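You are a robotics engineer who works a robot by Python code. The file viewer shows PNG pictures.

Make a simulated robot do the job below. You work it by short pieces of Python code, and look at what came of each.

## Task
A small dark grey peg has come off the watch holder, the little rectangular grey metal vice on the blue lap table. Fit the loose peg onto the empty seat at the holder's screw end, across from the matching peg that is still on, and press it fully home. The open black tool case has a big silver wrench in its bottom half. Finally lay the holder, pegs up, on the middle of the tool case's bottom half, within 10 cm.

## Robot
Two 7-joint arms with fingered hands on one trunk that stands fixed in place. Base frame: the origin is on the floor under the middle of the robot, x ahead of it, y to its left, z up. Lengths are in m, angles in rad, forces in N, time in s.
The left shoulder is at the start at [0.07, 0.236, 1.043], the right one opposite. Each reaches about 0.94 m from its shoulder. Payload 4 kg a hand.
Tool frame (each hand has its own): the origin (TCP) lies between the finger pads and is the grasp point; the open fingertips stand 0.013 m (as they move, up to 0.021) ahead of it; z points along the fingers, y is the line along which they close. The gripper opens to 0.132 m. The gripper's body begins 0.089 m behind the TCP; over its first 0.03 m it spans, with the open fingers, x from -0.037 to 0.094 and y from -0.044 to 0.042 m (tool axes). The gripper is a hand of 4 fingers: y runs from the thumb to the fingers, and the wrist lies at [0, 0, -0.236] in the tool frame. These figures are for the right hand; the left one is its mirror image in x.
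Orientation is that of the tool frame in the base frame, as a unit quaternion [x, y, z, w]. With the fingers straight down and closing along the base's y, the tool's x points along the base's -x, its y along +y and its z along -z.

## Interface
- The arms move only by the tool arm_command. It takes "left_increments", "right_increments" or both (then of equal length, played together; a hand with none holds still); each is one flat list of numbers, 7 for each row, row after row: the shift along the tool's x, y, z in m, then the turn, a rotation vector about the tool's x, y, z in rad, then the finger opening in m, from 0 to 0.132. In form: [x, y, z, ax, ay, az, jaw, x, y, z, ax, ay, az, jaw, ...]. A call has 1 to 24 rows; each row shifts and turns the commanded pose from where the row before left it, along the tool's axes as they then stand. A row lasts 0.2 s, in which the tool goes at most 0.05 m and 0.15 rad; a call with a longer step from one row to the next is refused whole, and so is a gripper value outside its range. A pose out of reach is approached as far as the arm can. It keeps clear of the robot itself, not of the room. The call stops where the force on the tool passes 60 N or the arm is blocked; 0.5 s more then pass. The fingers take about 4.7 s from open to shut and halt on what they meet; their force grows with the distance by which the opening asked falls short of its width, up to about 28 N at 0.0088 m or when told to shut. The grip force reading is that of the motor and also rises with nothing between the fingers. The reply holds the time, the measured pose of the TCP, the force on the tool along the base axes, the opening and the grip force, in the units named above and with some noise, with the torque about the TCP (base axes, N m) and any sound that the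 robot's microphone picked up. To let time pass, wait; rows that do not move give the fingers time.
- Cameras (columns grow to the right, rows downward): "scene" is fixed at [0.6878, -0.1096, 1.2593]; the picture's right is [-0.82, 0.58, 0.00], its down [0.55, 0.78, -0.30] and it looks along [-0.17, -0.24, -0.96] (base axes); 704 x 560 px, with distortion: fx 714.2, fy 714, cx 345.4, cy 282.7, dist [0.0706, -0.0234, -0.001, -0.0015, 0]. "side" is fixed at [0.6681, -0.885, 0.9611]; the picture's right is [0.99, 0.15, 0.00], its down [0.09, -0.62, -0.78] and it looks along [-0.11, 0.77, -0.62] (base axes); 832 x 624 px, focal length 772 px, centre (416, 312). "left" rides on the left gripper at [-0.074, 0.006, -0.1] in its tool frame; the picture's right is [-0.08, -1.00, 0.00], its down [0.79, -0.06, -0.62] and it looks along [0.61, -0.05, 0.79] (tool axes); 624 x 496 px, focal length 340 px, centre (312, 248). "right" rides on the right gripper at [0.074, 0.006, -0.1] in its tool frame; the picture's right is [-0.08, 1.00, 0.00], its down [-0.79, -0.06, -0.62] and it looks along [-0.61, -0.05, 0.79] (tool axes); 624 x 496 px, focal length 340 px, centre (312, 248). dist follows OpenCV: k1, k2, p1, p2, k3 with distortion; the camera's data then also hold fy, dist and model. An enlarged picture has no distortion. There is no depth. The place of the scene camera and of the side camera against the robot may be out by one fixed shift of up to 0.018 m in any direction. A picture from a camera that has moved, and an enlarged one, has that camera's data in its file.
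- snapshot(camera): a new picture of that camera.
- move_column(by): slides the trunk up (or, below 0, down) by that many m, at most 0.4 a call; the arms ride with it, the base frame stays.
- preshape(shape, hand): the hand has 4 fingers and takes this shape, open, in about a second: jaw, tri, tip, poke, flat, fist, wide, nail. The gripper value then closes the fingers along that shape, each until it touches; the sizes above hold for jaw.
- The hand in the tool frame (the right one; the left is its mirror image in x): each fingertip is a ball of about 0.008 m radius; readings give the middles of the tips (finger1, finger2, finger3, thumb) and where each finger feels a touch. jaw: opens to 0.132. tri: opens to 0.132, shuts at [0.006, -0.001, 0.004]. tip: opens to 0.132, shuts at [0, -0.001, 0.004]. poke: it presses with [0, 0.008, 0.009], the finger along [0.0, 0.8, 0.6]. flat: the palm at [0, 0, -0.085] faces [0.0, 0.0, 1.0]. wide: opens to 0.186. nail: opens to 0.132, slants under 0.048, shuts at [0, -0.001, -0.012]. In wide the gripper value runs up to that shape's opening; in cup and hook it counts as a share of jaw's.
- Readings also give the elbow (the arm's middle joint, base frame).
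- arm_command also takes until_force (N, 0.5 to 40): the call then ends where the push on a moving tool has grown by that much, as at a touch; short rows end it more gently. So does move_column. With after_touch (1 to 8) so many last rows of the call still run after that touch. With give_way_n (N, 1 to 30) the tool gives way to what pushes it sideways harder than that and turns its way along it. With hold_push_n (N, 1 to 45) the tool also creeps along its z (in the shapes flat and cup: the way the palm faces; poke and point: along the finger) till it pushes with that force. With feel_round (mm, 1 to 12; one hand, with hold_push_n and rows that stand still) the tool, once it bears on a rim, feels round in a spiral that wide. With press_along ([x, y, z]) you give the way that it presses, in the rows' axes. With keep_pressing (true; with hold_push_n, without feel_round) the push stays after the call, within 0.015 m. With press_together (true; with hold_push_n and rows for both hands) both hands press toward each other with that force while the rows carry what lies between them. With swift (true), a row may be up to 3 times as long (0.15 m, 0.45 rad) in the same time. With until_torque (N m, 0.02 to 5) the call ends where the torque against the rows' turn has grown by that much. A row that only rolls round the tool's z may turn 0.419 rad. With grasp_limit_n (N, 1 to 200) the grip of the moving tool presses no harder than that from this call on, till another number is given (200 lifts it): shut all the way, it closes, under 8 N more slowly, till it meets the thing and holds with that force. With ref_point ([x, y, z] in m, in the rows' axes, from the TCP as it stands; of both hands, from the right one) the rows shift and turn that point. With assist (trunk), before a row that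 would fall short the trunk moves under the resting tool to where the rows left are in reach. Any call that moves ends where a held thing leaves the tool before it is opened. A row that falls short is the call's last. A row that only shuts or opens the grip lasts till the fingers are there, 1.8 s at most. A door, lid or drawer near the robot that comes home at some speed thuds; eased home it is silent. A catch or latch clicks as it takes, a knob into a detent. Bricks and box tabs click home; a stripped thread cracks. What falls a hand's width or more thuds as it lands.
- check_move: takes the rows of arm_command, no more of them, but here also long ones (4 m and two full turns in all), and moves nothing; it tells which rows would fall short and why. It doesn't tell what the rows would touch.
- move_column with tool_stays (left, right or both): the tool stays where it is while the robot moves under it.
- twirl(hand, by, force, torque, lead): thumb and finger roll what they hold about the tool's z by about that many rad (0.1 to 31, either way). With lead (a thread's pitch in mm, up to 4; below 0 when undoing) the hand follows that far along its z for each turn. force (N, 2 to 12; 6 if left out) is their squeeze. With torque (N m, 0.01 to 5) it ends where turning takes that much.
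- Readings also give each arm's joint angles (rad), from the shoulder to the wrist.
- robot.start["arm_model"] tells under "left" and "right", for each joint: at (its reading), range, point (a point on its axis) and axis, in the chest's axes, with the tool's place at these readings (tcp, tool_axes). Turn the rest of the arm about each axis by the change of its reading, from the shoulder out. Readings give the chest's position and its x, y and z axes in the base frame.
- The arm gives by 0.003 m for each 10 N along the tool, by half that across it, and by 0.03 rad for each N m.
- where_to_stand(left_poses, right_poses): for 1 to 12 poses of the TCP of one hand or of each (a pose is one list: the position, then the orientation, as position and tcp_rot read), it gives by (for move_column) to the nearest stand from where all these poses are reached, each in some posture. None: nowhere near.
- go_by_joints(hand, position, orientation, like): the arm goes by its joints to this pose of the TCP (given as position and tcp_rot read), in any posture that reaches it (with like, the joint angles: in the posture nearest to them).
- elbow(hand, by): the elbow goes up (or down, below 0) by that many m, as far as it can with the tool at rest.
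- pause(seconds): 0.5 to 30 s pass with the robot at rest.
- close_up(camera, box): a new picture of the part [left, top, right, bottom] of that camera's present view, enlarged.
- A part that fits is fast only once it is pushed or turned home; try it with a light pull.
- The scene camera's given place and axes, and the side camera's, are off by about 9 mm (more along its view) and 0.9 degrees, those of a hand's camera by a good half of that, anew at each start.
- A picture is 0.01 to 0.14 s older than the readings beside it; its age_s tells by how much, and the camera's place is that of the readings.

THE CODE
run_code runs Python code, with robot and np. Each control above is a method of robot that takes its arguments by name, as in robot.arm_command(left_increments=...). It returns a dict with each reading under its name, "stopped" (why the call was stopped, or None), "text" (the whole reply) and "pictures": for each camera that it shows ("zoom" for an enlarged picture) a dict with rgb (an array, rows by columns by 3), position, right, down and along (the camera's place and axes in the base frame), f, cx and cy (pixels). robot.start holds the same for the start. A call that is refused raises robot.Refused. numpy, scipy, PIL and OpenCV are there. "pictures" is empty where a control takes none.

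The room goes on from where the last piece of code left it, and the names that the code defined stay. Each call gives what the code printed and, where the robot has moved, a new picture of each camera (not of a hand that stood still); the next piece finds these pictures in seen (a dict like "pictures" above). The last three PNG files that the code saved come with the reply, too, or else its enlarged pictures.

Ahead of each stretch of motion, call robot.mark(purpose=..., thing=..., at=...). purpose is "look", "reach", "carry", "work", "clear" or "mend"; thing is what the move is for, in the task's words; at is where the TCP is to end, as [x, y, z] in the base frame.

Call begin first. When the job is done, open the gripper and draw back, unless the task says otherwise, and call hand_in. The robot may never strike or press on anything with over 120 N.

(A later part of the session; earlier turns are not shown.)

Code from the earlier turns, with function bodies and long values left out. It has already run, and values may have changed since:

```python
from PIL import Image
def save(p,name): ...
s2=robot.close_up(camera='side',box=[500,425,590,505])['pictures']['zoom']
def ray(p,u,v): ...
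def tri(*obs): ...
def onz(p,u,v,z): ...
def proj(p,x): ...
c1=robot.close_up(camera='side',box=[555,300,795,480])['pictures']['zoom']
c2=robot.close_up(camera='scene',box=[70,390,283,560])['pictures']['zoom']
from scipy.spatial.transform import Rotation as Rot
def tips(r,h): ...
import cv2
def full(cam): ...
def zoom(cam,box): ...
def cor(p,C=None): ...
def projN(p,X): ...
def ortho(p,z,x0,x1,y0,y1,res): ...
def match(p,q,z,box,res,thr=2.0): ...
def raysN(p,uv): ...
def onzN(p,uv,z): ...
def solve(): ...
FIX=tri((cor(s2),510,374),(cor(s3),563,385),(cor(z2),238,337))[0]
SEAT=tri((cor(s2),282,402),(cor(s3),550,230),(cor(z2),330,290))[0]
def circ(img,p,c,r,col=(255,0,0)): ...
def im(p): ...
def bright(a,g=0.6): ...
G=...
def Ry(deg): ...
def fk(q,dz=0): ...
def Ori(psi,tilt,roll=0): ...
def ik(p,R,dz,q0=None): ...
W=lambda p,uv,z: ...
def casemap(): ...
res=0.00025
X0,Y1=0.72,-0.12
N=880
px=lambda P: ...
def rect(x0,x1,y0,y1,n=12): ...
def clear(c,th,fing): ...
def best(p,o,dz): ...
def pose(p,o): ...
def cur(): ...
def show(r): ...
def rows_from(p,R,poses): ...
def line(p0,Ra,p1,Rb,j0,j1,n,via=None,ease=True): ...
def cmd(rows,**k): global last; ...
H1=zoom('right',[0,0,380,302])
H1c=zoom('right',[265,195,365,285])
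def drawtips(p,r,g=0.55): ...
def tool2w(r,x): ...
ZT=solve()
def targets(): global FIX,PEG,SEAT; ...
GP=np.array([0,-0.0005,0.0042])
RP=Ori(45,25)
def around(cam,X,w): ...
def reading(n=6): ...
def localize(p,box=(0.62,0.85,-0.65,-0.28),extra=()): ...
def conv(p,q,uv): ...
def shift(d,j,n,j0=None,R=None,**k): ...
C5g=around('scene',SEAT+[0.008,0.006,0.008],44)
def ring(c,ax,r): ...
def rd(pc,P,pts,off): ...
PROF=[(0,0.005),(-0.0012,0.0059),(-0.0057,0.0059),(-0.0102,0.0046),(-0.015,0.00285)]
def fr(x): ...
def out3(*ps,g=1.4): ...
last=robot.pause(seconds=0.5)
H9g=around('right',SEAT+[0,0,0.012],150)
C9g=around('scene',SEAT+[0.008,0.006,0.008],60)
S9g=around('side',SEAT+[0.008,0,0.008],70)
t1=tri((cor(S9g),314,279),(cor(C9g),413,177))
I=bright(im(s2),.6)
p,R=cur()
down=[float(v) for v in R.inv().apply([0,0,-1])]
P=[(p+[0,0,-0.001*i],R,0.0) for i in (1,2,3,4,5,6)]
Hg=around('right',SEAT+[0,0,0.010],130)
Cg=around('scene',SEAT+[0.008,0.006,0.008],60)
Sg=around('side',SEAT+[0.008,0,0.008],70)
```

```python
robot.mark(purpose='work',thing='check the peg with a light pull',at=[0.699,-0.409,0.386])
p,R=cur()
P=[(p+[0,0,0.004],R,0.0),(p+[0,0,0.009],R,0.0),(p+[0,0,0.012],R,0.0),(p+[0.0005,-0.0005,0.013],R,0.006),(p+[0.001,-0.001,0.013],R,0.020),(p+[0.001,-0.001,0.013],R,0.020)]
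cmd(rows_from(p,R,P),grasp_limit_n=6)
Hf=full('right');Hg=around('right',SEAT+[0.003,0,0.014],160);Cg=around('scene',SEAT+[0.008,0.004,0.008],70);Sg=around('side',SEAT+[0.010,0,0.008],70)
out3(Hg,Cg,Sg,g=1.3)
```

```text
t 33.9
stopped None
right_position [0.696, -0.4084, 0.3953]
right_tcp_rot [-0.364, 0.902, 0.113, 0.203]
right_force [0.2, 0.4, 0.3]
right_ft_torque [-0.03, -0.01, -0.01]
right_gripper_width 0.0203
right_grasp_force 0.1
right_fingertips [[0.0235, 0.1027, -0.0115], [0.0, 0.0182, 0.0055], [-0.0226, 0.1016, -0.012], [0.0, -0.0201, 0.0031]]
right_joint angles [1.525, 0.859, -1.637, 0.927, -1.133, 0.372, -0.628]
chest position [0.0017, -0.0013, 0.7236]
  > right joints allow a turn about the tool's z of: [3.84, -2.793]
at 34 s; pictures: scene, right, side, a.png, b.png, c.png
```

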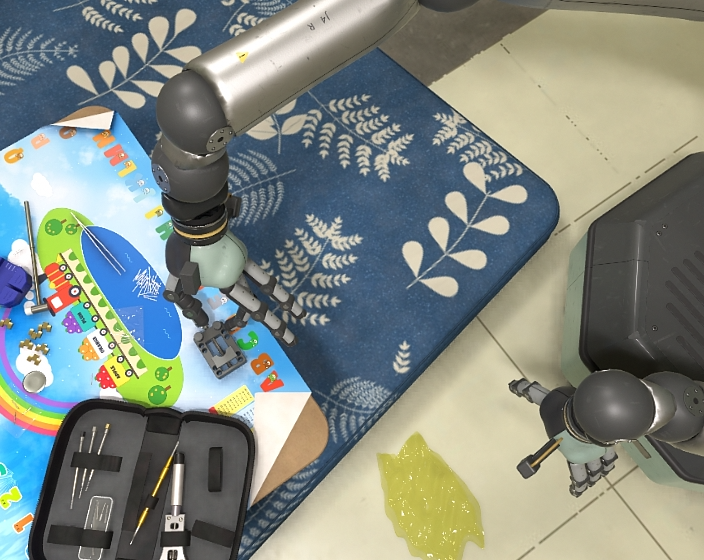

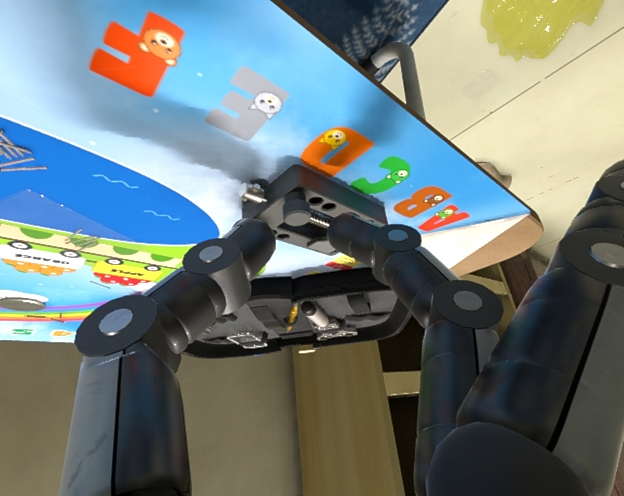

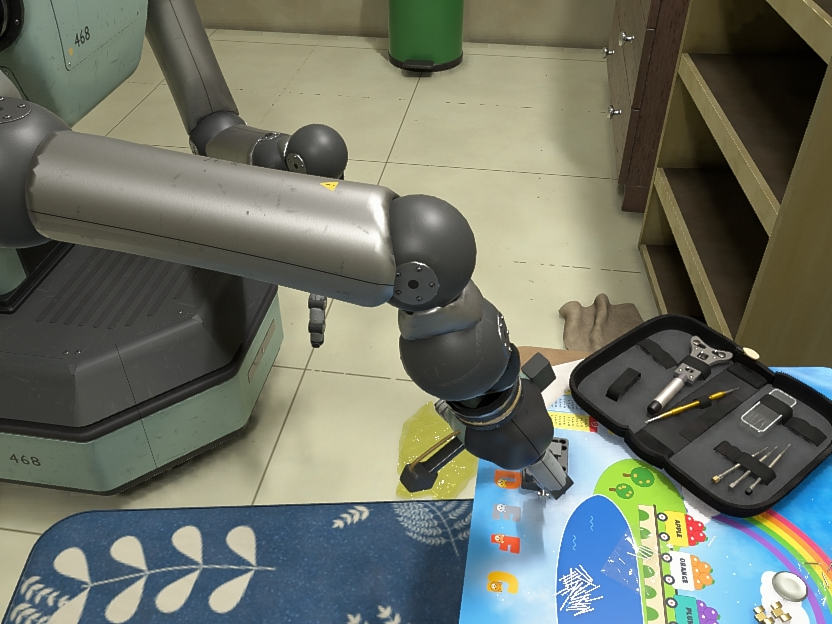

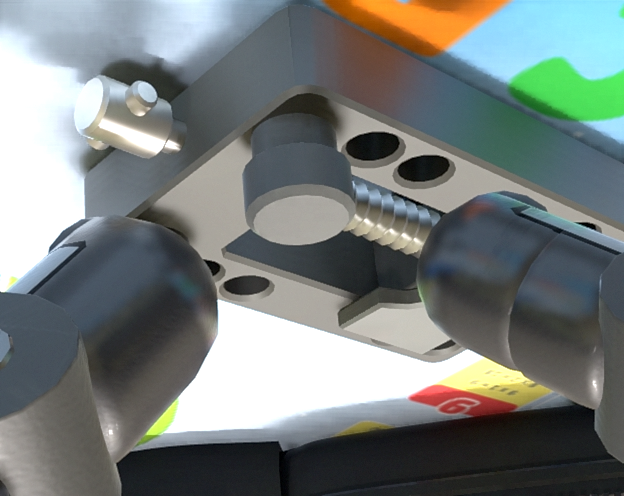

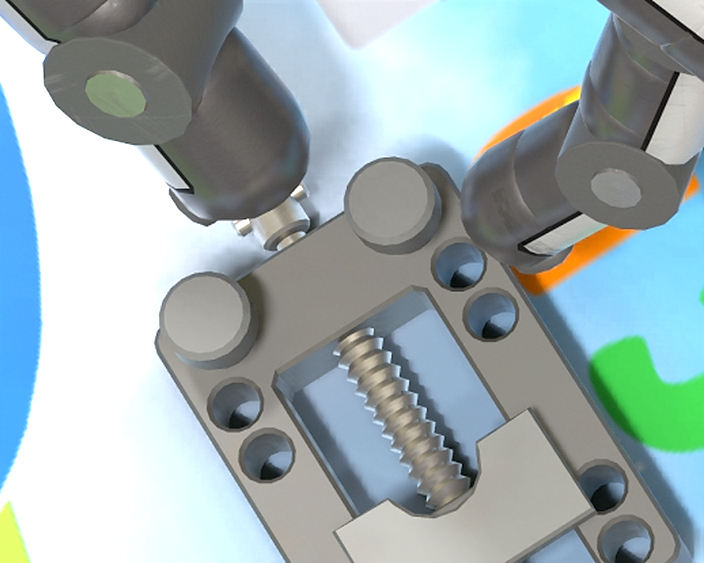

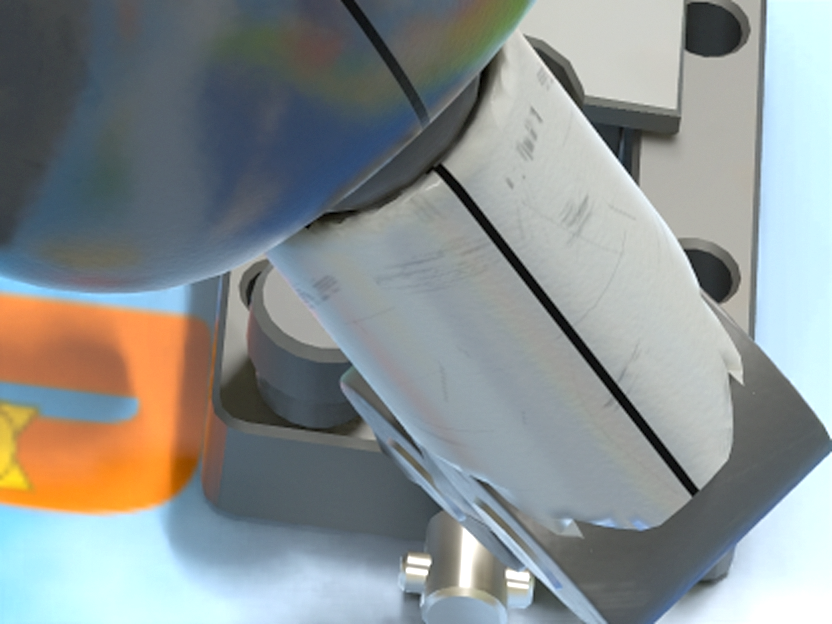

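```python
CL=localize(Hf,box=(0.62,0.85,-0.55,-0.28))
pg=tri((cor(Hg,CL),301,220),(cor(Cg),390,198));print(pg,onz(cor(Cg),390,198,FIX[2]))
fi=tri((cor(Hg,CL),496,275),(cor(Cg),524,204));th=tri((cor(Hg,CL),130,304),(cor(Cg),242,153));print(fi,th)
mid=(fi[0]+th[0])/2+RP.apply([0,0.0005,0]);d=pg[0]-mid;print(d,pg[0]-tool2w(last,GP))
assert np.linalg.norm(d[:2])<0.005
p,R=cur();d[2]=-0.0098
P=line(p,R,p+d,R,0.020,0.020,4,via=[p+d*[1,1,0.3]])+[(p+d,R,0.020),(p+d,R,0.0),(p+d,R,0.0)]
cmd(rows_from(p,R,P),grasp_limit_n=5)
Sa=around('side',SEAT+[0.012,0.01,0.0],90);Ha=around('right',SEAT+[0.003,0,0.005],160)
out3(Sa,Ha,g=1.3)
```

```text
loc 150 [ 0.0004 -0.0001  0.0004  0.0005 -0.0038 -0.0061] 0.6668809110039149
(array([ 0.6994, -0.407 ,  0.3827]), [0.0003, 0.0003]) [ 0.6992 -0.4071  0.3819]
(array([ 0.6859, -0.3935,  0.3919]), [0.0002, 0.0002]) (array([ 0.7115, -0.4203,  0.3905]), [0.0004, 0.0004])
[ 0.001  -0.0005 -0.0085] [ 0.0018  0.0002 -0.0089]
t 36.6
stopped None
right_position [0.6977, -0.409, 0.3864]
right_tcp_rot [-0.365, 0.901, 0.114, 0.203]
right_force [-0.6, 0.3, 2.1]
right_ft_torque [0.04, 0.04, -0.01]
right_gripper_width 0.0076
right_grasp_force 4.7
right_fingertips [[0.0232, 0.0907, -0.0026], [0.0003, 0.0102, 0.0054], [-0.0225, 0.0876, -0.0017], [0.0001, -0.0144, 0.0034]]
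right_joint angles [1.508, 0.85, -1.641, 0.908, -1.117, 0.377, -0.637]
chest position [0.0016, -0.0012, 0.7236]
  > right_mean force: [-0.21, 0.19, 1.42]
  > right_touch: [-, [0.0019, 0.007, 0.009], -, [-0.0002, -0.0071, 0.0041]]
  > right joints allow a turn about the tool's z of: [4.014, -2.793]
at 37 s; pictures: scene, right, side, a.png, b.png
```

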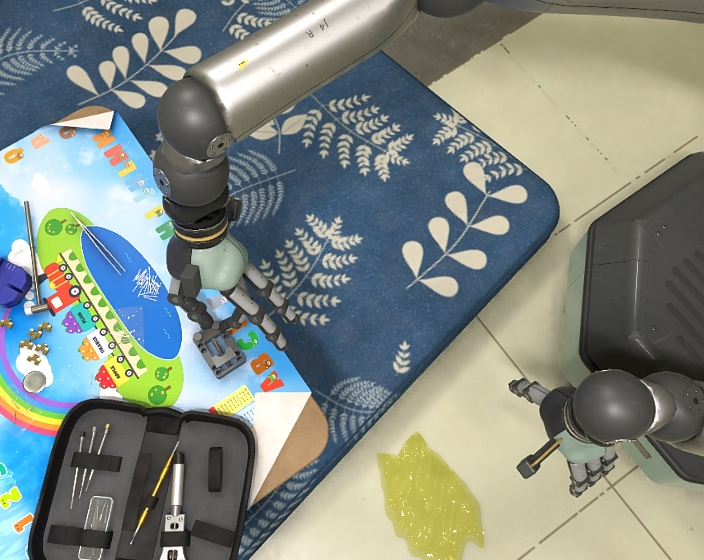

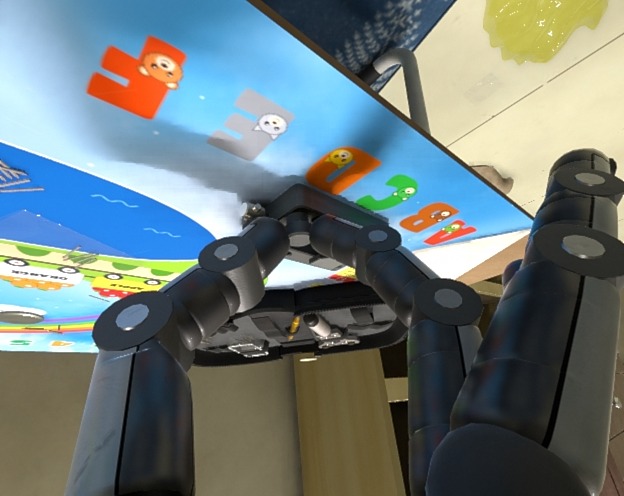

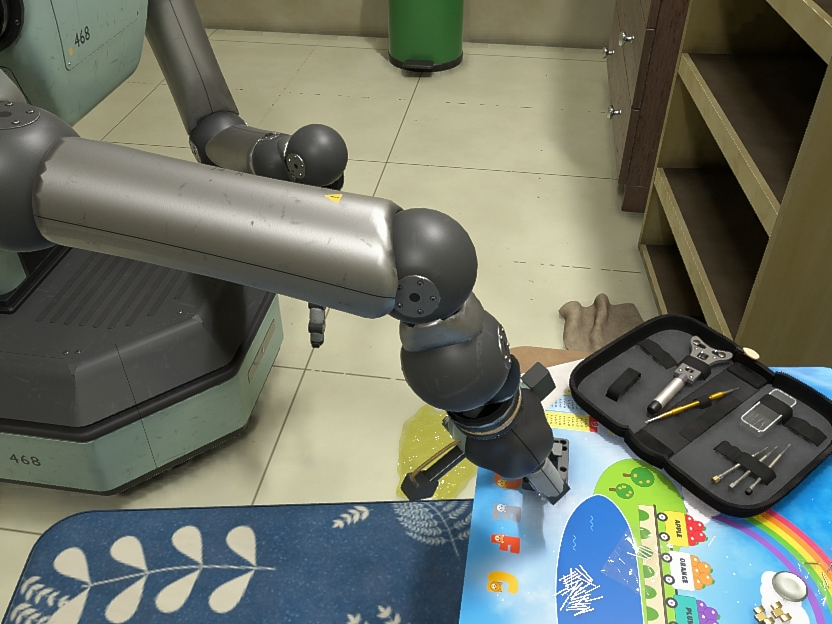

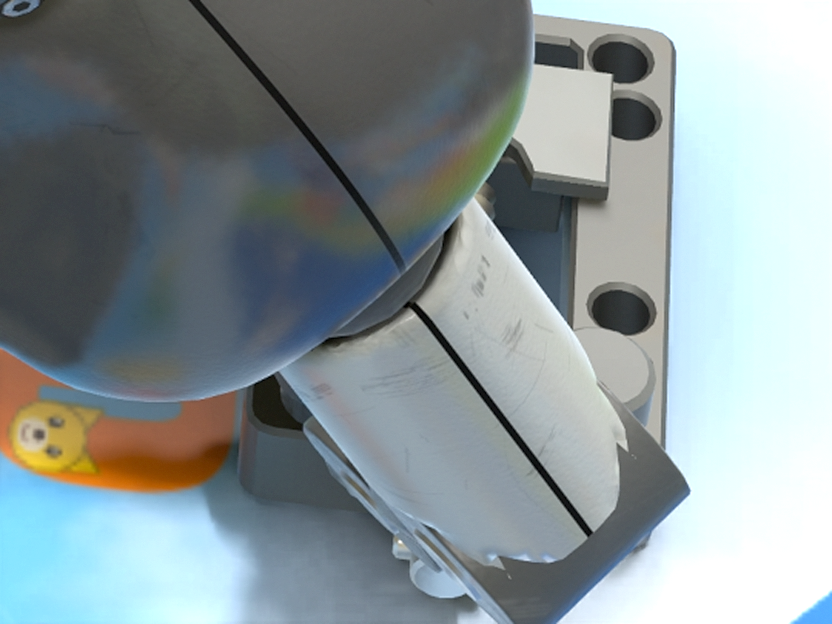

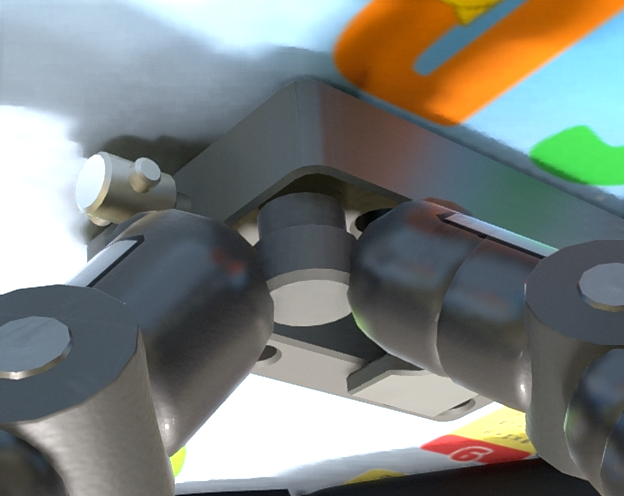

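```python
shift([0,0,0.004],0.0,4)
Sb=around('side',SEAT+[0.012,0.01,0.0],90);Hb=around('right',SEAT+[0.003,0,0.008],160)
out3(Sb,Hb,g=1.3)
```

```text
t 37.8
stopped None
right_position [0.6971, -0.4098, 0.3898]
right_tcp_rot [-0.365, 0.902, 0.113, 0.203]
right_force [0.3, 0.2, -1.3]
right_ft_torque [-0.01, 0.03, 0.02]
right_gripper_width 0.0075
right_grasp_force 4.8
right_fingertips [[0.0235, 0.082, 0.0012], [0.0003, 0.0102, 0.0054], [-0.024, 0.0817, 0.0015], [0.0001, -0.0144, 0.0034]]
right_joint angles [1.515, 0.853, -1.637, 0.915, -1.124, 0.374, -0.634]
chest position [0.0017, -0.0013, 0.7236]
  > right_touch: [-, [0.0013, 0.0051, 0.0056], -, [-0.0005, -0.0069, 0.004]]
  > right joints allow a turn about the tool's z of: [4.014, -2.793]
at 38 s; pictures: scene, right, side, a.png, b.png
```

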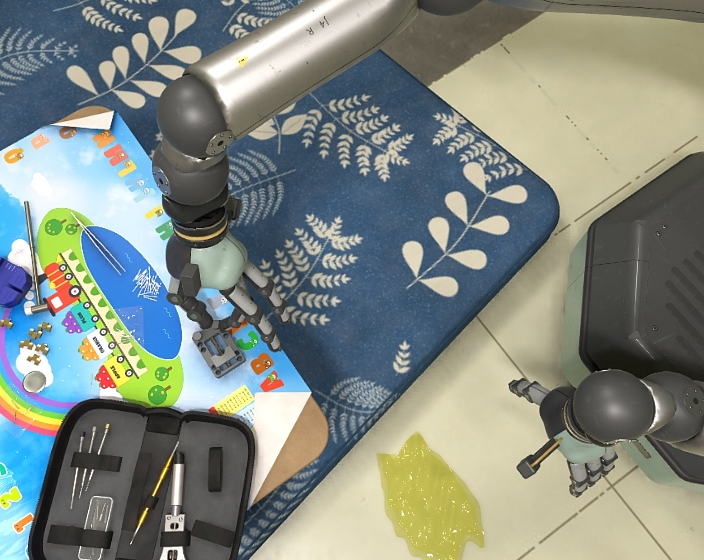

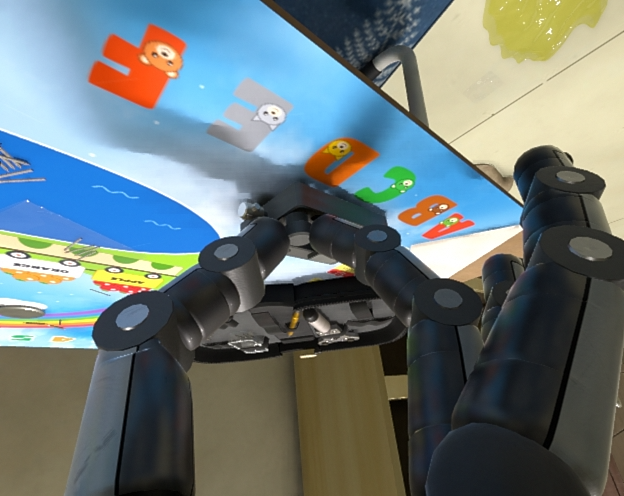

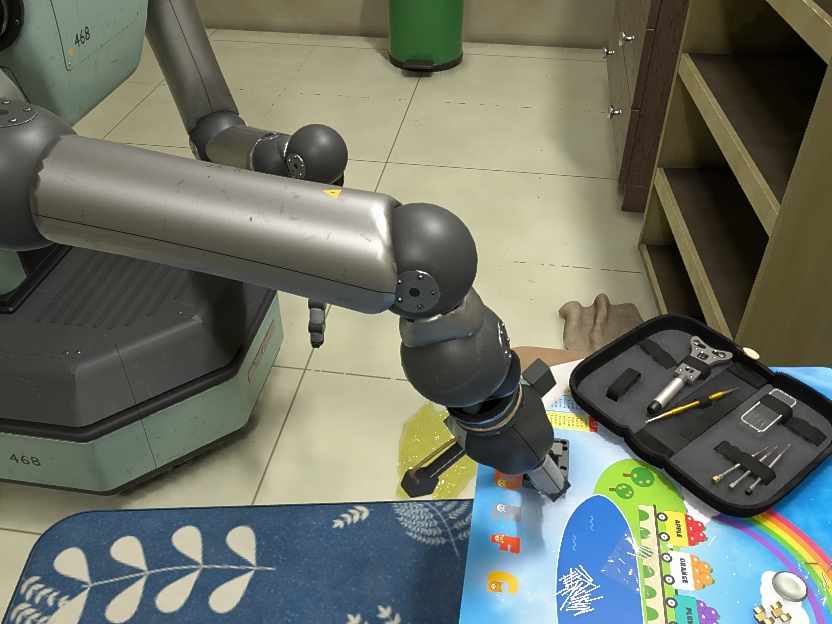

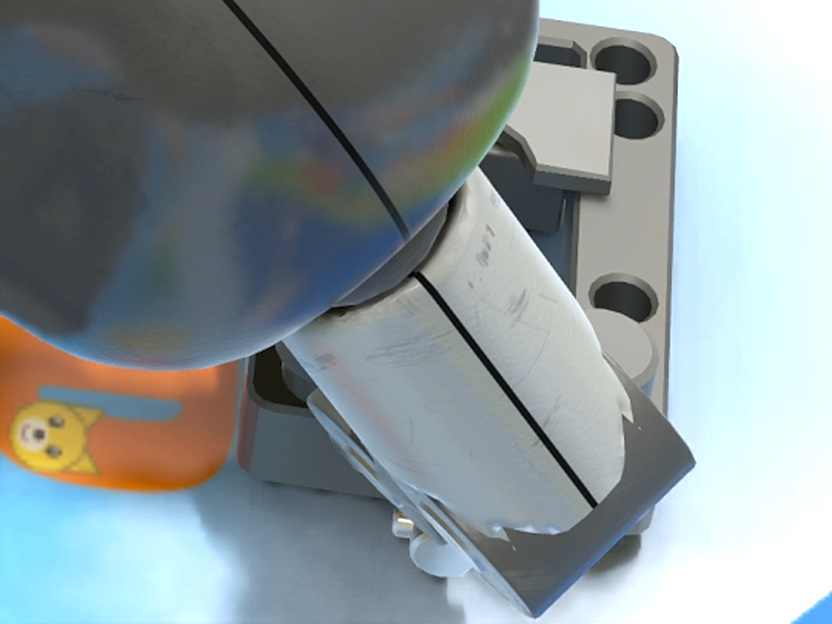

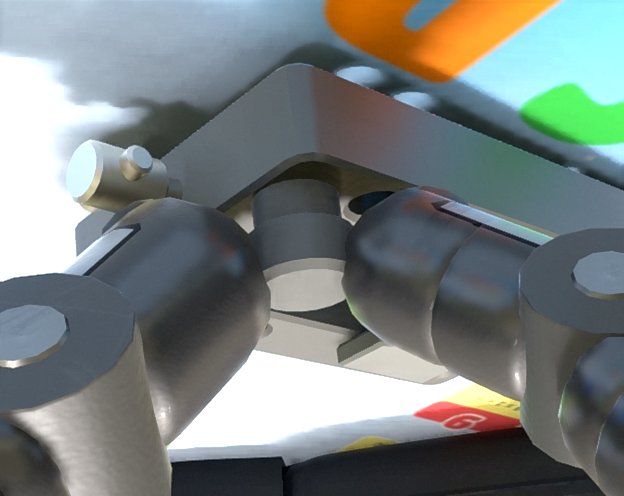

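```python
p,R=cur()
q=p+[0,0,-0.0032]
P=[(p+[0,0,-0.0012],R,0.0),(p+[0,0,-0.0024],R,0.0),(q,R,0.0),(q,R,0.020),(q,R,0.020)]
cmd(rows_from(p,R,P))
RH=Ori(17,31)
HC=np.array([0.7127,-0.3815]);GH=np.array([0,-0.0005,0.0042])
tgt=np.r_[HC+[0.0027,0],ZT+0.0105+0.016]-RH.apply(GH)
robot.mark(purpose='reach',thing='watch holder',at=[float(v) for v in tgt-[0,0,0.016]])
p,R=cur();a=p+[0,0,0.019]
P=[(p+[0,0,0.004],R,0.020),(p+[0,0,0.011],R,0.020),(a,R,0.020)]+line(a,R,tgt+[0,0,0.010],RH,0.02,0.074,11,via=[a+[0,0,0.014],tgt+[0,0,0.026]])+[(tgt+[0,0,0.005],RH,0.074),(tgt,RH,0.074)]
rows=rows_from(p,R,P);print(robot.check_move(right_increments=rows)['text'])
cmd(rows);print(tgt)
X=np.r_[HC,0.378]
Hf=full('right');Hg=around('right',X,330);Cg=around('scene',X,110);Sg=around('side',X,130)
out3(Hg,Cg,Sg,g=1.3)
```

```text
t 40.1
stopped None
right_position [0.6989, -0.4107, 0.3853]
right_tcp_rot [-0.365, 0.902, 0.113, 0.203]
right_force [-0.3, 0.6, -0.1]
right_ft_torque [0.02, 0.0, 0.01]
right_gripper_width 0.0197
right_grasp_force 0.0
right_fingertips [[0.0238, 0.0983, -0.0088], [0.0, 0.0183, 0.0046], [-0.0228, 0.1004, -0.0095], [0.0001, -0.0203, 0.002]]
right_joint angles [1.51, 0.848, -1.639, 0.908, -1.119, 0.375, -0.637]
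chest position [0.0017, -0.0012, 0.7236]
  > right_mean force: [-0.49, 0.2, 0.56]
  > right joints allow a turn about the tool's z of: [4.014, -2.793]
every row is in reach
right fingertips at the last pose, as now bent (base frame): [[0.66, -0.293, 0.387], [0.709, -0.363, 0.387], [0.697, -0.28, 0.411], [0.719, -0.399, 0.389]]
t 43.7
stopped None
right_position [0.7115, -0.3787, 0.391]
right_tcp_rot [-0.143, 0.953, 0.04, 0.263]
right_force [-0.2, 0.8, -0.3]
right_ft_torque [0.01, 0.02, 0.0]
right_gripper_width 0.0737
right_grasp_force 0.0
right_fingertips [[0.023, 0.1016, -0.0123], [0.0, 0.0451, 0.0058], [-0.0228, 0.1027, -0.013], [-0.0004, -0.0455, 0.0043]]
right_joint angles [1.391, 0.979, -1.471, 1.353, -0.956, -0.112, 0.012]
chest position [0.0016, -0.0012, 0.7236]
  > right joints allow a turn about the tool's z of: [3.316, -3.316]
[ 0.7132 -0.3817  0.3907]
at 44 s; pictures: scene, right, side, a.png, b.png, c.png
```

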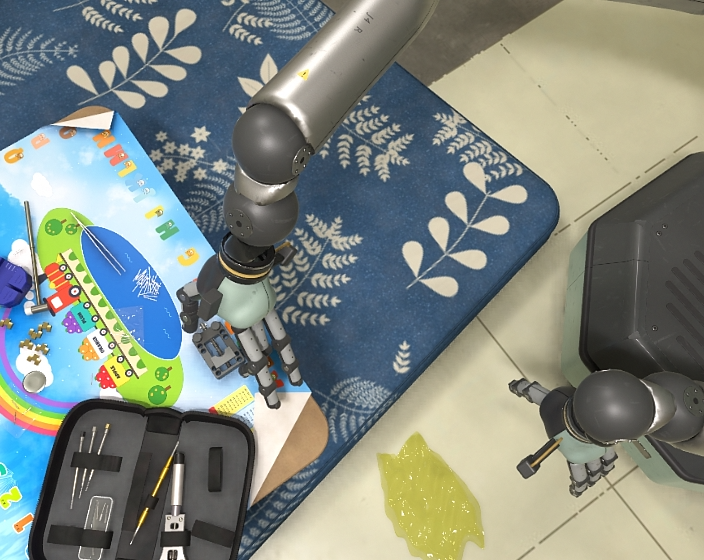

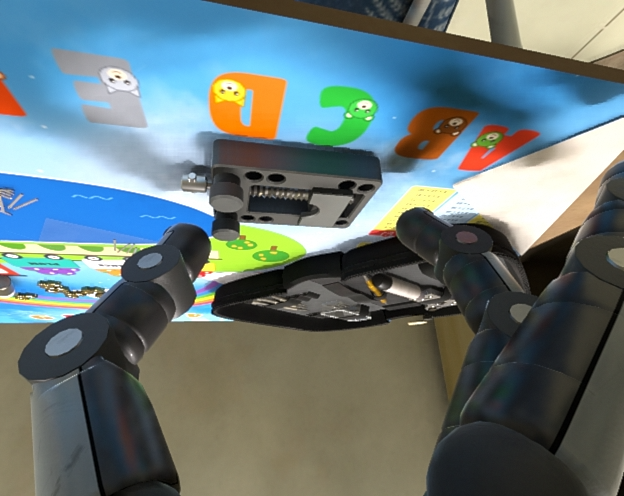

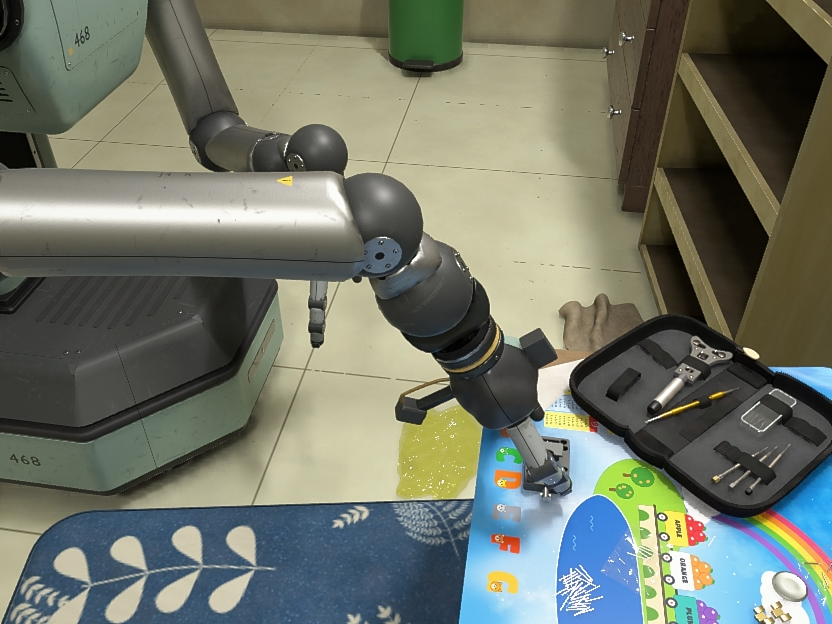

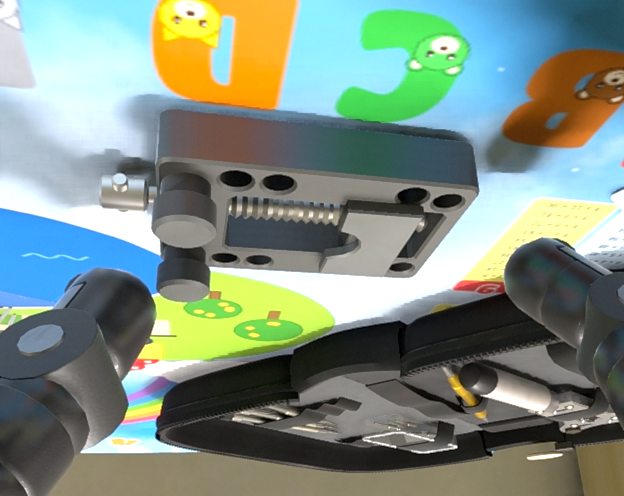

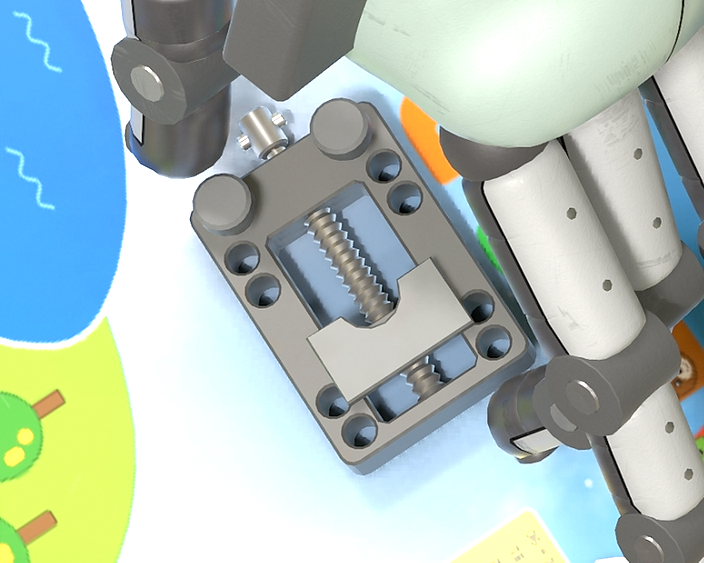

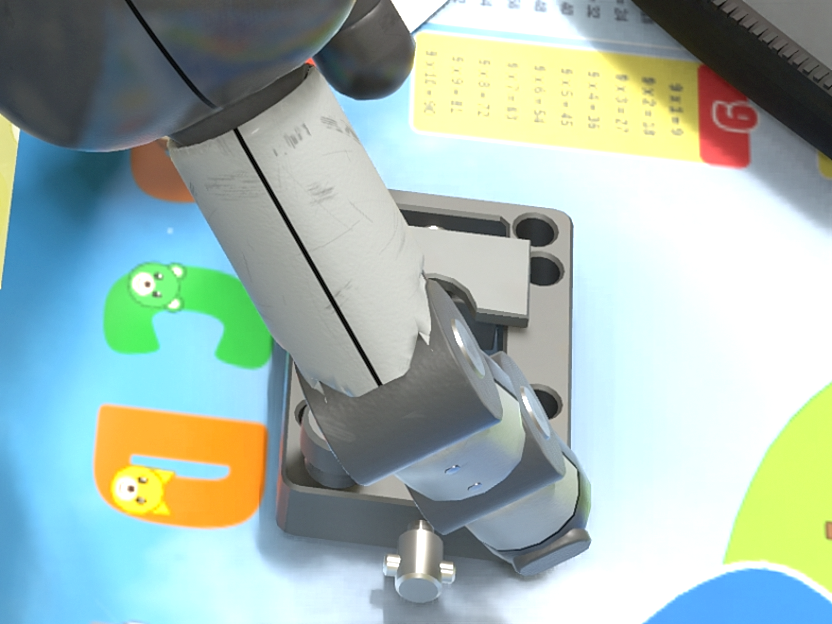

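```python
CL=localize(Hf,box=(0.62,0.85,-0.55,-0.28))
pa=onz(cor(Cg),338,123,FIX[2]);pb=onz(cor(Cg),221,199,FIX[2]);ha=onz(cor(Cg),493,342,SEAT[2]);hb=onz(cor(Cg),359,431,SEAT[2])
print(pa,pb,ha,hb,tri((cor(Hg,CL),184,232),(cor(Cg),338,123)),tri((cor(Hg,CL),183,291),(cor(Cg),221,199)))
axl=((ha+hb)-(pa+pb))[:2]/2;print('len',np.linalg.norm(axl),'yaw',np.degrees(np.arctan2(-axl[0],axl[1])));HC=((ha+hb+pa+pb)/4)[:2];print('HC',HC)
fi=tri((cor(Hg,CL),543,277),(cor(Cg),526,417));th=tri((cor(Hg,CL),113,311),(cor(Cg),186,133));print(fi,th,tips(last,'right'))
print('rel',fi[0][:2]-HC,th[0][:2]-HC)
polys,floor,rim=casemap()
ZF=np.mean([tri((cor(c1),*G[k][0]),(cor(c2),*G[k][1]))[0][2] for k in('loopbl','loopbr','fs1','fs4')]);ZR=tri((cor(c1),*G['rimend'][0]),(cor(c2),*G['rimend'][1]))[0][2];print(ZF,ZR)
CH1=localize(H1,box=(0.62,0.9,-0.6,-0.25))
fl2=onzN(cor(H1c,CH1),[(478,135),(484,250),(484,340),(475,365),(455,383),(420,395),(365,402)],ZF)[:,:2]
fl1=onzN(cor(c1),[(80,310),(90,288),(110,265),(150,235),(220,187),(284,150),(345,117),(375,106),(400,103),(440,110),(615,213)],ZF)[:,:2]
r2=onzN(cor(H1c,CH1),[(513,190),(518,300),(516,380),(505,415),(480,442),(430,458),(350,465),(220,472)],ZR+.002)[:,:2]
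r1=onzN(cor(c1),[(100,212),(200,150),(300,90),(350,64),(400,55),(450,62),(500,85),(600,140)],ZR+.002)[:,:2]
o,_=ortho(c2,0.366,X0,X0+N*res,Y1-N*res,Y1,res);o=bright(o)
for P in polys: cv2.polylines(o,[px(P).astype(np.int32)],True,(255,0,0),1)
for P,c in((fl1,(255,0,0)),(fl2,(255,160,0)),(r1,(0,255,0)),(r2,(0,255,255))): cv2.polylines(o,[px(P).astype(np.int32)],False,c,1)
BASE=o.copy()
def drawh(o,c,deg,fing):
    t=np.radians(deg);Rm=np.array([[np.cos(t),-np.sin(t)],[np.sin(t),np.cos(t)]])
    for P in(rect(-.0214,.0214,-.031,.031,2),rect(-.0033,.0033,-.043,-.031,2),rect(-.0055,.0055,-.0405,-.038,2)): cv2.polylines(o,[px(c+P@Rm.T).astype(np.int32)],True,(255,255,0),1)
    for f in fing: cv2.circle(o,tuple(int(v) for v in px(c+Rm@f)),34,(255,0,255),1)
drawh(o,np.array([0.8355,-0.2015]),-32,[(.0145,-.0385),(-.009,.0375)])
Image.fromarray(o).save('a.png')
```

```text
loc 223 [-0.      0.0001 -0.0006  0.0014 -0.0052 -0.0065] 0.5070412750412829
[ 0.7012 -0.4083  0.3819] [ 0.7282 -0.4085  0.3819] [ 0.6999 -0.356   0.3716] [ 0.7309 -0.3562  0.3716] (array([ 0.7012, -0.4082,  0.3824]), [0.0001, 0.0001]) (array([ 0.7282, -0.4083,  0.3824]), [0.0, 0.0])
len 0.05226623549630332 yaw -0.7565356146763464
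HC [ 0.7151 -0.3822]
(array([ 0.7023, -0.3357,  0.3868]), [0.0002, 0.0002]) (array([ 0.7267, -0.4221,  0.3883]), [0.0003, 0.0003]) [[ 0.6567 -0.2892  0.3899]
 [ 0.7011 -0.3347  0.3861]
 [ 0.6937 -0.2768  0.414 ]
 [ 0.7273 -0.4214  0.3875]]
rel [-0.0127  0.0466] [ 0.0116 -0.0399]
0.36583744397792584 0.38047055497097665
loc 605 [ 0.0003  0.0005  0.      0.0009 -0.0045 -0.0059] 0.3105193494916505
at 44 s; pictures: a.png
```

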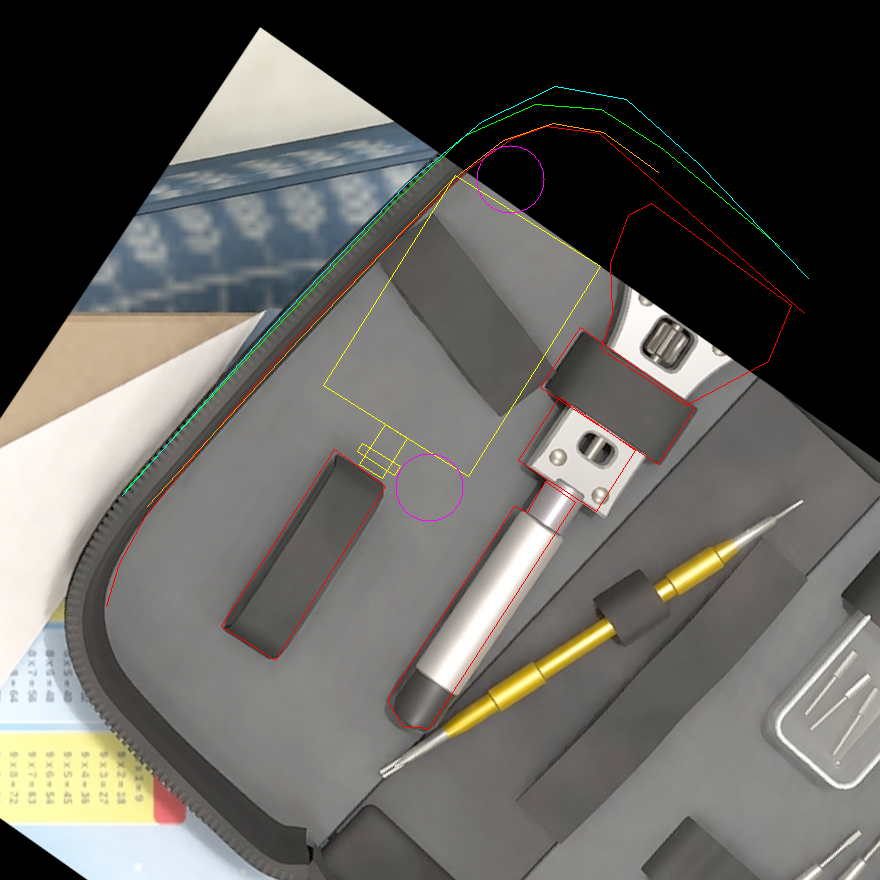

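```python
p,R=cur();R2=Rot.from_rotvec(np.radians(1.0)*np.array([0.956,0.292,0]))*Rot.from_euler('z',-0.8,degrees=True)*R
a=p+[0.0038,-0.0038,-0.005]
P=[(p+[0.002,-0.002,-0.001],R2,0.074),(a,R2,0.074)]+[(a+[0,0,-z],R2,0.074) for z in (0.004,0.007,0.009,0.010,0.011,0.012,0.0128,0.0135)]
cmd(rows_from(p,R,P),until_force=2)
X=np.r_[HC,0.372]
Hf=full('right');Hg=around('right',X,300);Cg=around('scene',X,110);Sg=around('side',X,130)
out3(Hg,Cg,Sg,g=1.3)
```

```text
t 46.3
stopped stopped in row 10 (right hand): the force on the tool changed by as much as was asked; the commanded pose now lies on the row's line, as far along as the tool got
right_position [0.7156, -0.3847, 0.3746]
right_tcp_rot [-0.138, 0.954, 0.044, 0.263]
right_force [0.3, 0.3, 1.3]
right_ft_torque [-0.08, 0.01, 0.02]
right_gripper_width 0.0741
right_grasp_force 0.1
right_fingertips [[0.023, 0.1016, -0.0123], [0.0, 0.0451, 0.0058], [-0.0228, 0.1027, -0.013], [-0.0006, -0.0459, 0.0044]]
right_joint angles [1.361, 0.965, -1.473, 1.309, -0.923, -0.098, -0.007]
chest position [0.0015, -0.0011, 0.7236]
  > right_touch: [-, -, -, [0.0064, -0.0519, 0.0129]]
  > right joints allow a turn about the tool's z of: [3.316, -3.491]
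  > stopped in row 10 (right hand): the force on the tool changed by as much as was asked; the commanded pose now lies on the row's line, as far along as the tool got
at 46 s; pictures: scene, right, side, a.png, b.png, c.png
```

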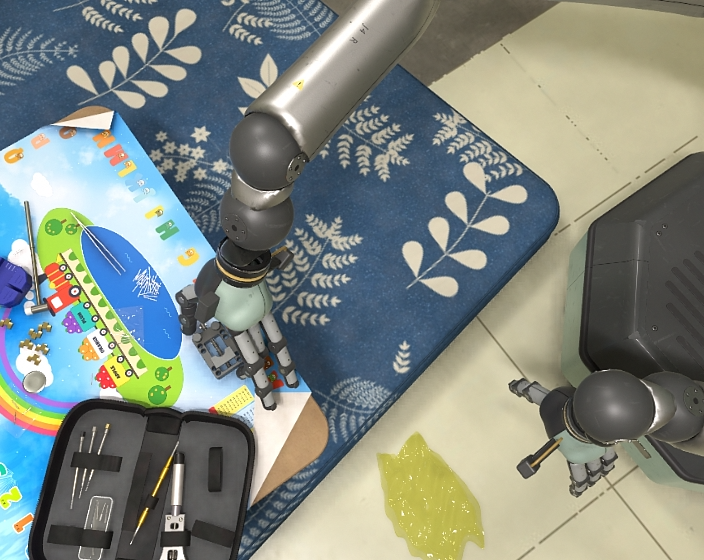

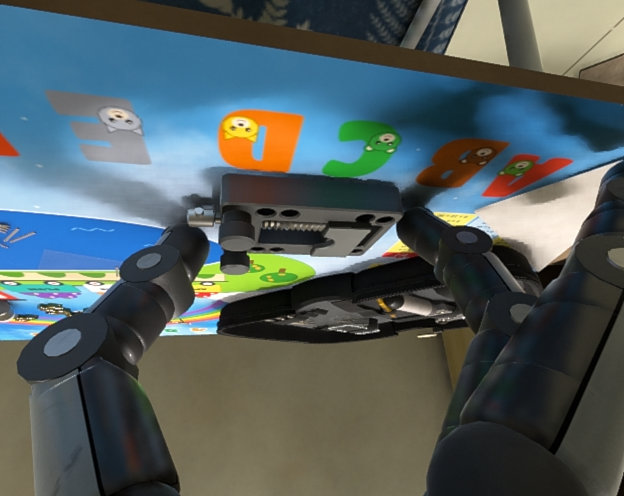

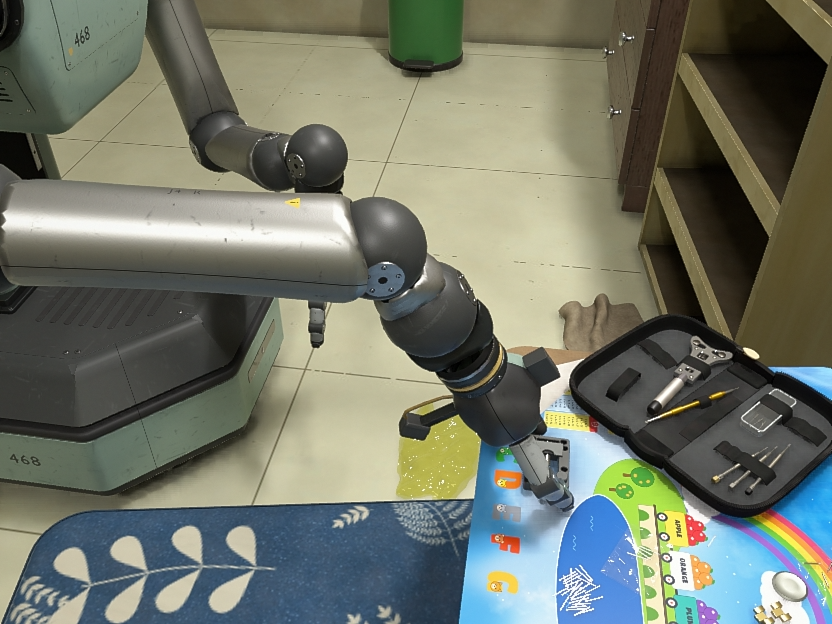

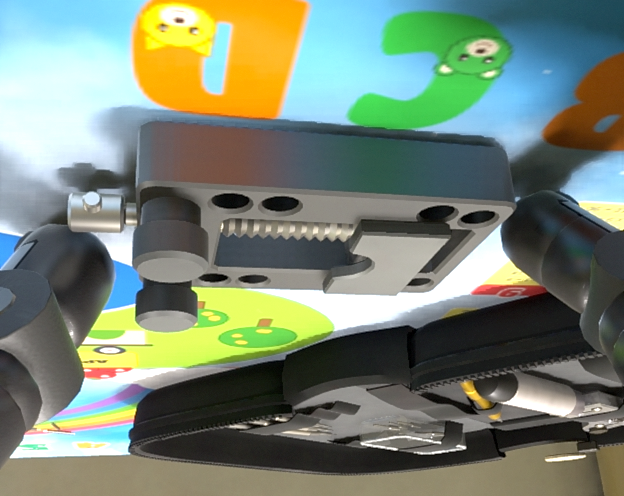

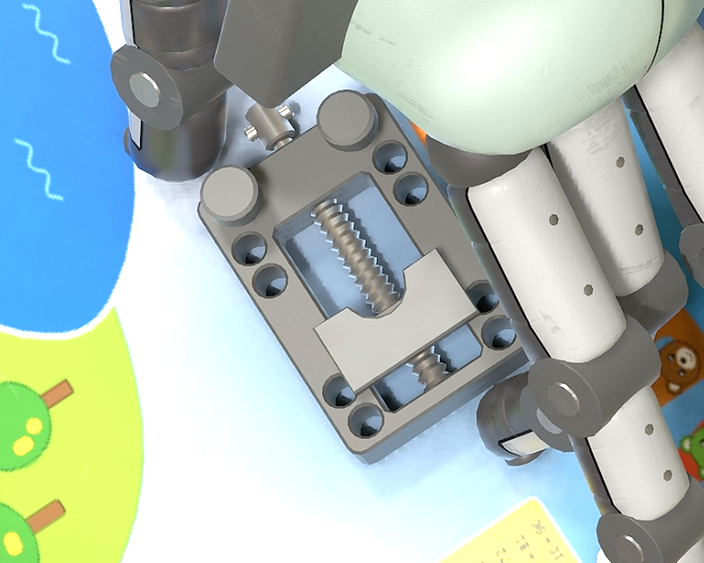

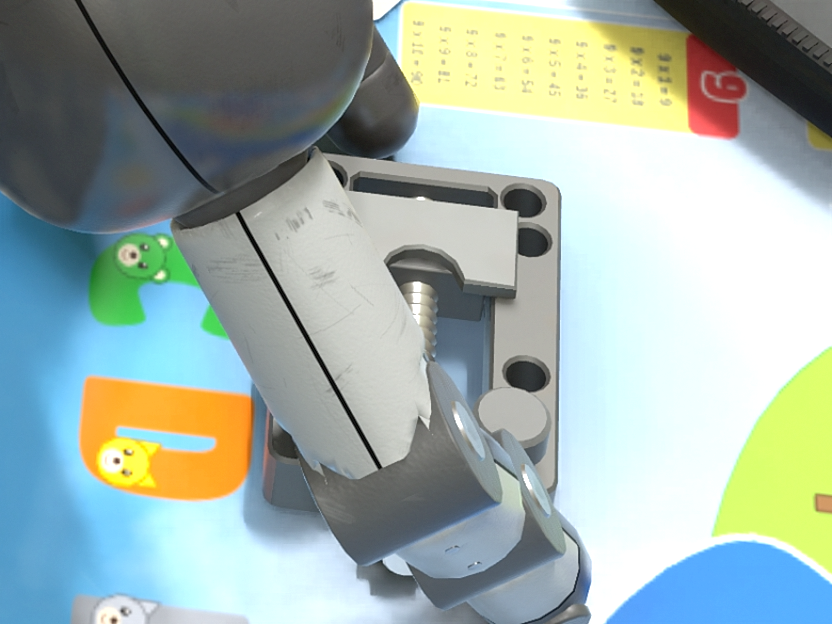

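```python
p,R=cur();q=p+[0,0.0005,0.0]
cmd(rows_from(p,R,[(q,R,0.068),(q,R,0.046),(q,R,0.046)]),grasp_limit_n=12)
Hg0=around('right',X,300);Cg0=around('scene',X,110)
if 0.052<last['right_gripper_width']<0.068 and last['right_grasp_force']>7:
    robot.mark(purpose='carry',thing='watch holder',at=[0.836,-0.202,0.381])
    shift([0,0,0.012],0.046,4)
X=np.r_[HC,0.384]
Hf=full('right');Hg=around('right',X,300);Cg=around('scene',X,110);Sg=around('side',X,130)
out3(Hg,Cg,Sg,g=1.3)
```

```text
t 48.4
stopped None
right_position [0.7153, -0.3847, 0.375]
right_tcp_rot [-0.137, 0.954, 0.044, 0.263]
right_force [0.1, -0.3, 2.5]
right_ft_torque [-0.03, -0.01, -0.01]
right_gripper_width 0.0593
right_grasp_force 11.5
right_fingertips [[0.0229, 0.091, -0.0028], [0.0002, 0.0363, 0.0051], [-0.0228, 0.089, -0.0021], [-0.0002, -0.0406, 0.0038]]
right_joint angles [1.361, 0.965, -1.473, 1.309, -0.923, -0.098, -0.005]
chest position [0.0014, -0.0011, 0.7236]
  > right_mean force: [0.21, -0.43, 2.15]
  > right_touch: [[0.0266, 0.0908, 0.0033], [0.0005, 0.0324, 0.0045], -, [-0.0001, -0.035, 0.0059]]
  > right joints allow a turn about the tool's z of: [3.316, -3.491]
t 49.5
stopped None
right_position [0.7154, -0.384, 0.3871]
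right_tcp_rot [-0.136, 0.954, 0.044, 0.263]
right_force [0.4, -0.4, -1.0]
right_ft_torque [0.0, -0.03, -0.01]
right_gripper_width 0.0591
right_grasp_force 11.7
right_fingertips [[0.0218, 0.0801, 0.0029], [0.0002, 0.0363, 0.0051], [-0.0227, 0.0786, 0.0034], [-0.0002, -0.0406, 0.0038]]
right_joint angles [1.381, 0.97, -1.464, 1.319, -0.951, -0.096, 0.003]
chest position [0.0016, -0.0012, 0.7236]
  > right_touch: [-, [-0.0001, 0.0322, 0.0038], -, [-0.001, -0.033, 0.0047]]
  > right joints allow a turn about the tool's z of: [3.316, -3.491]
at 50 s; pictures: scene, right, side, a.png, b.png, c.png
```

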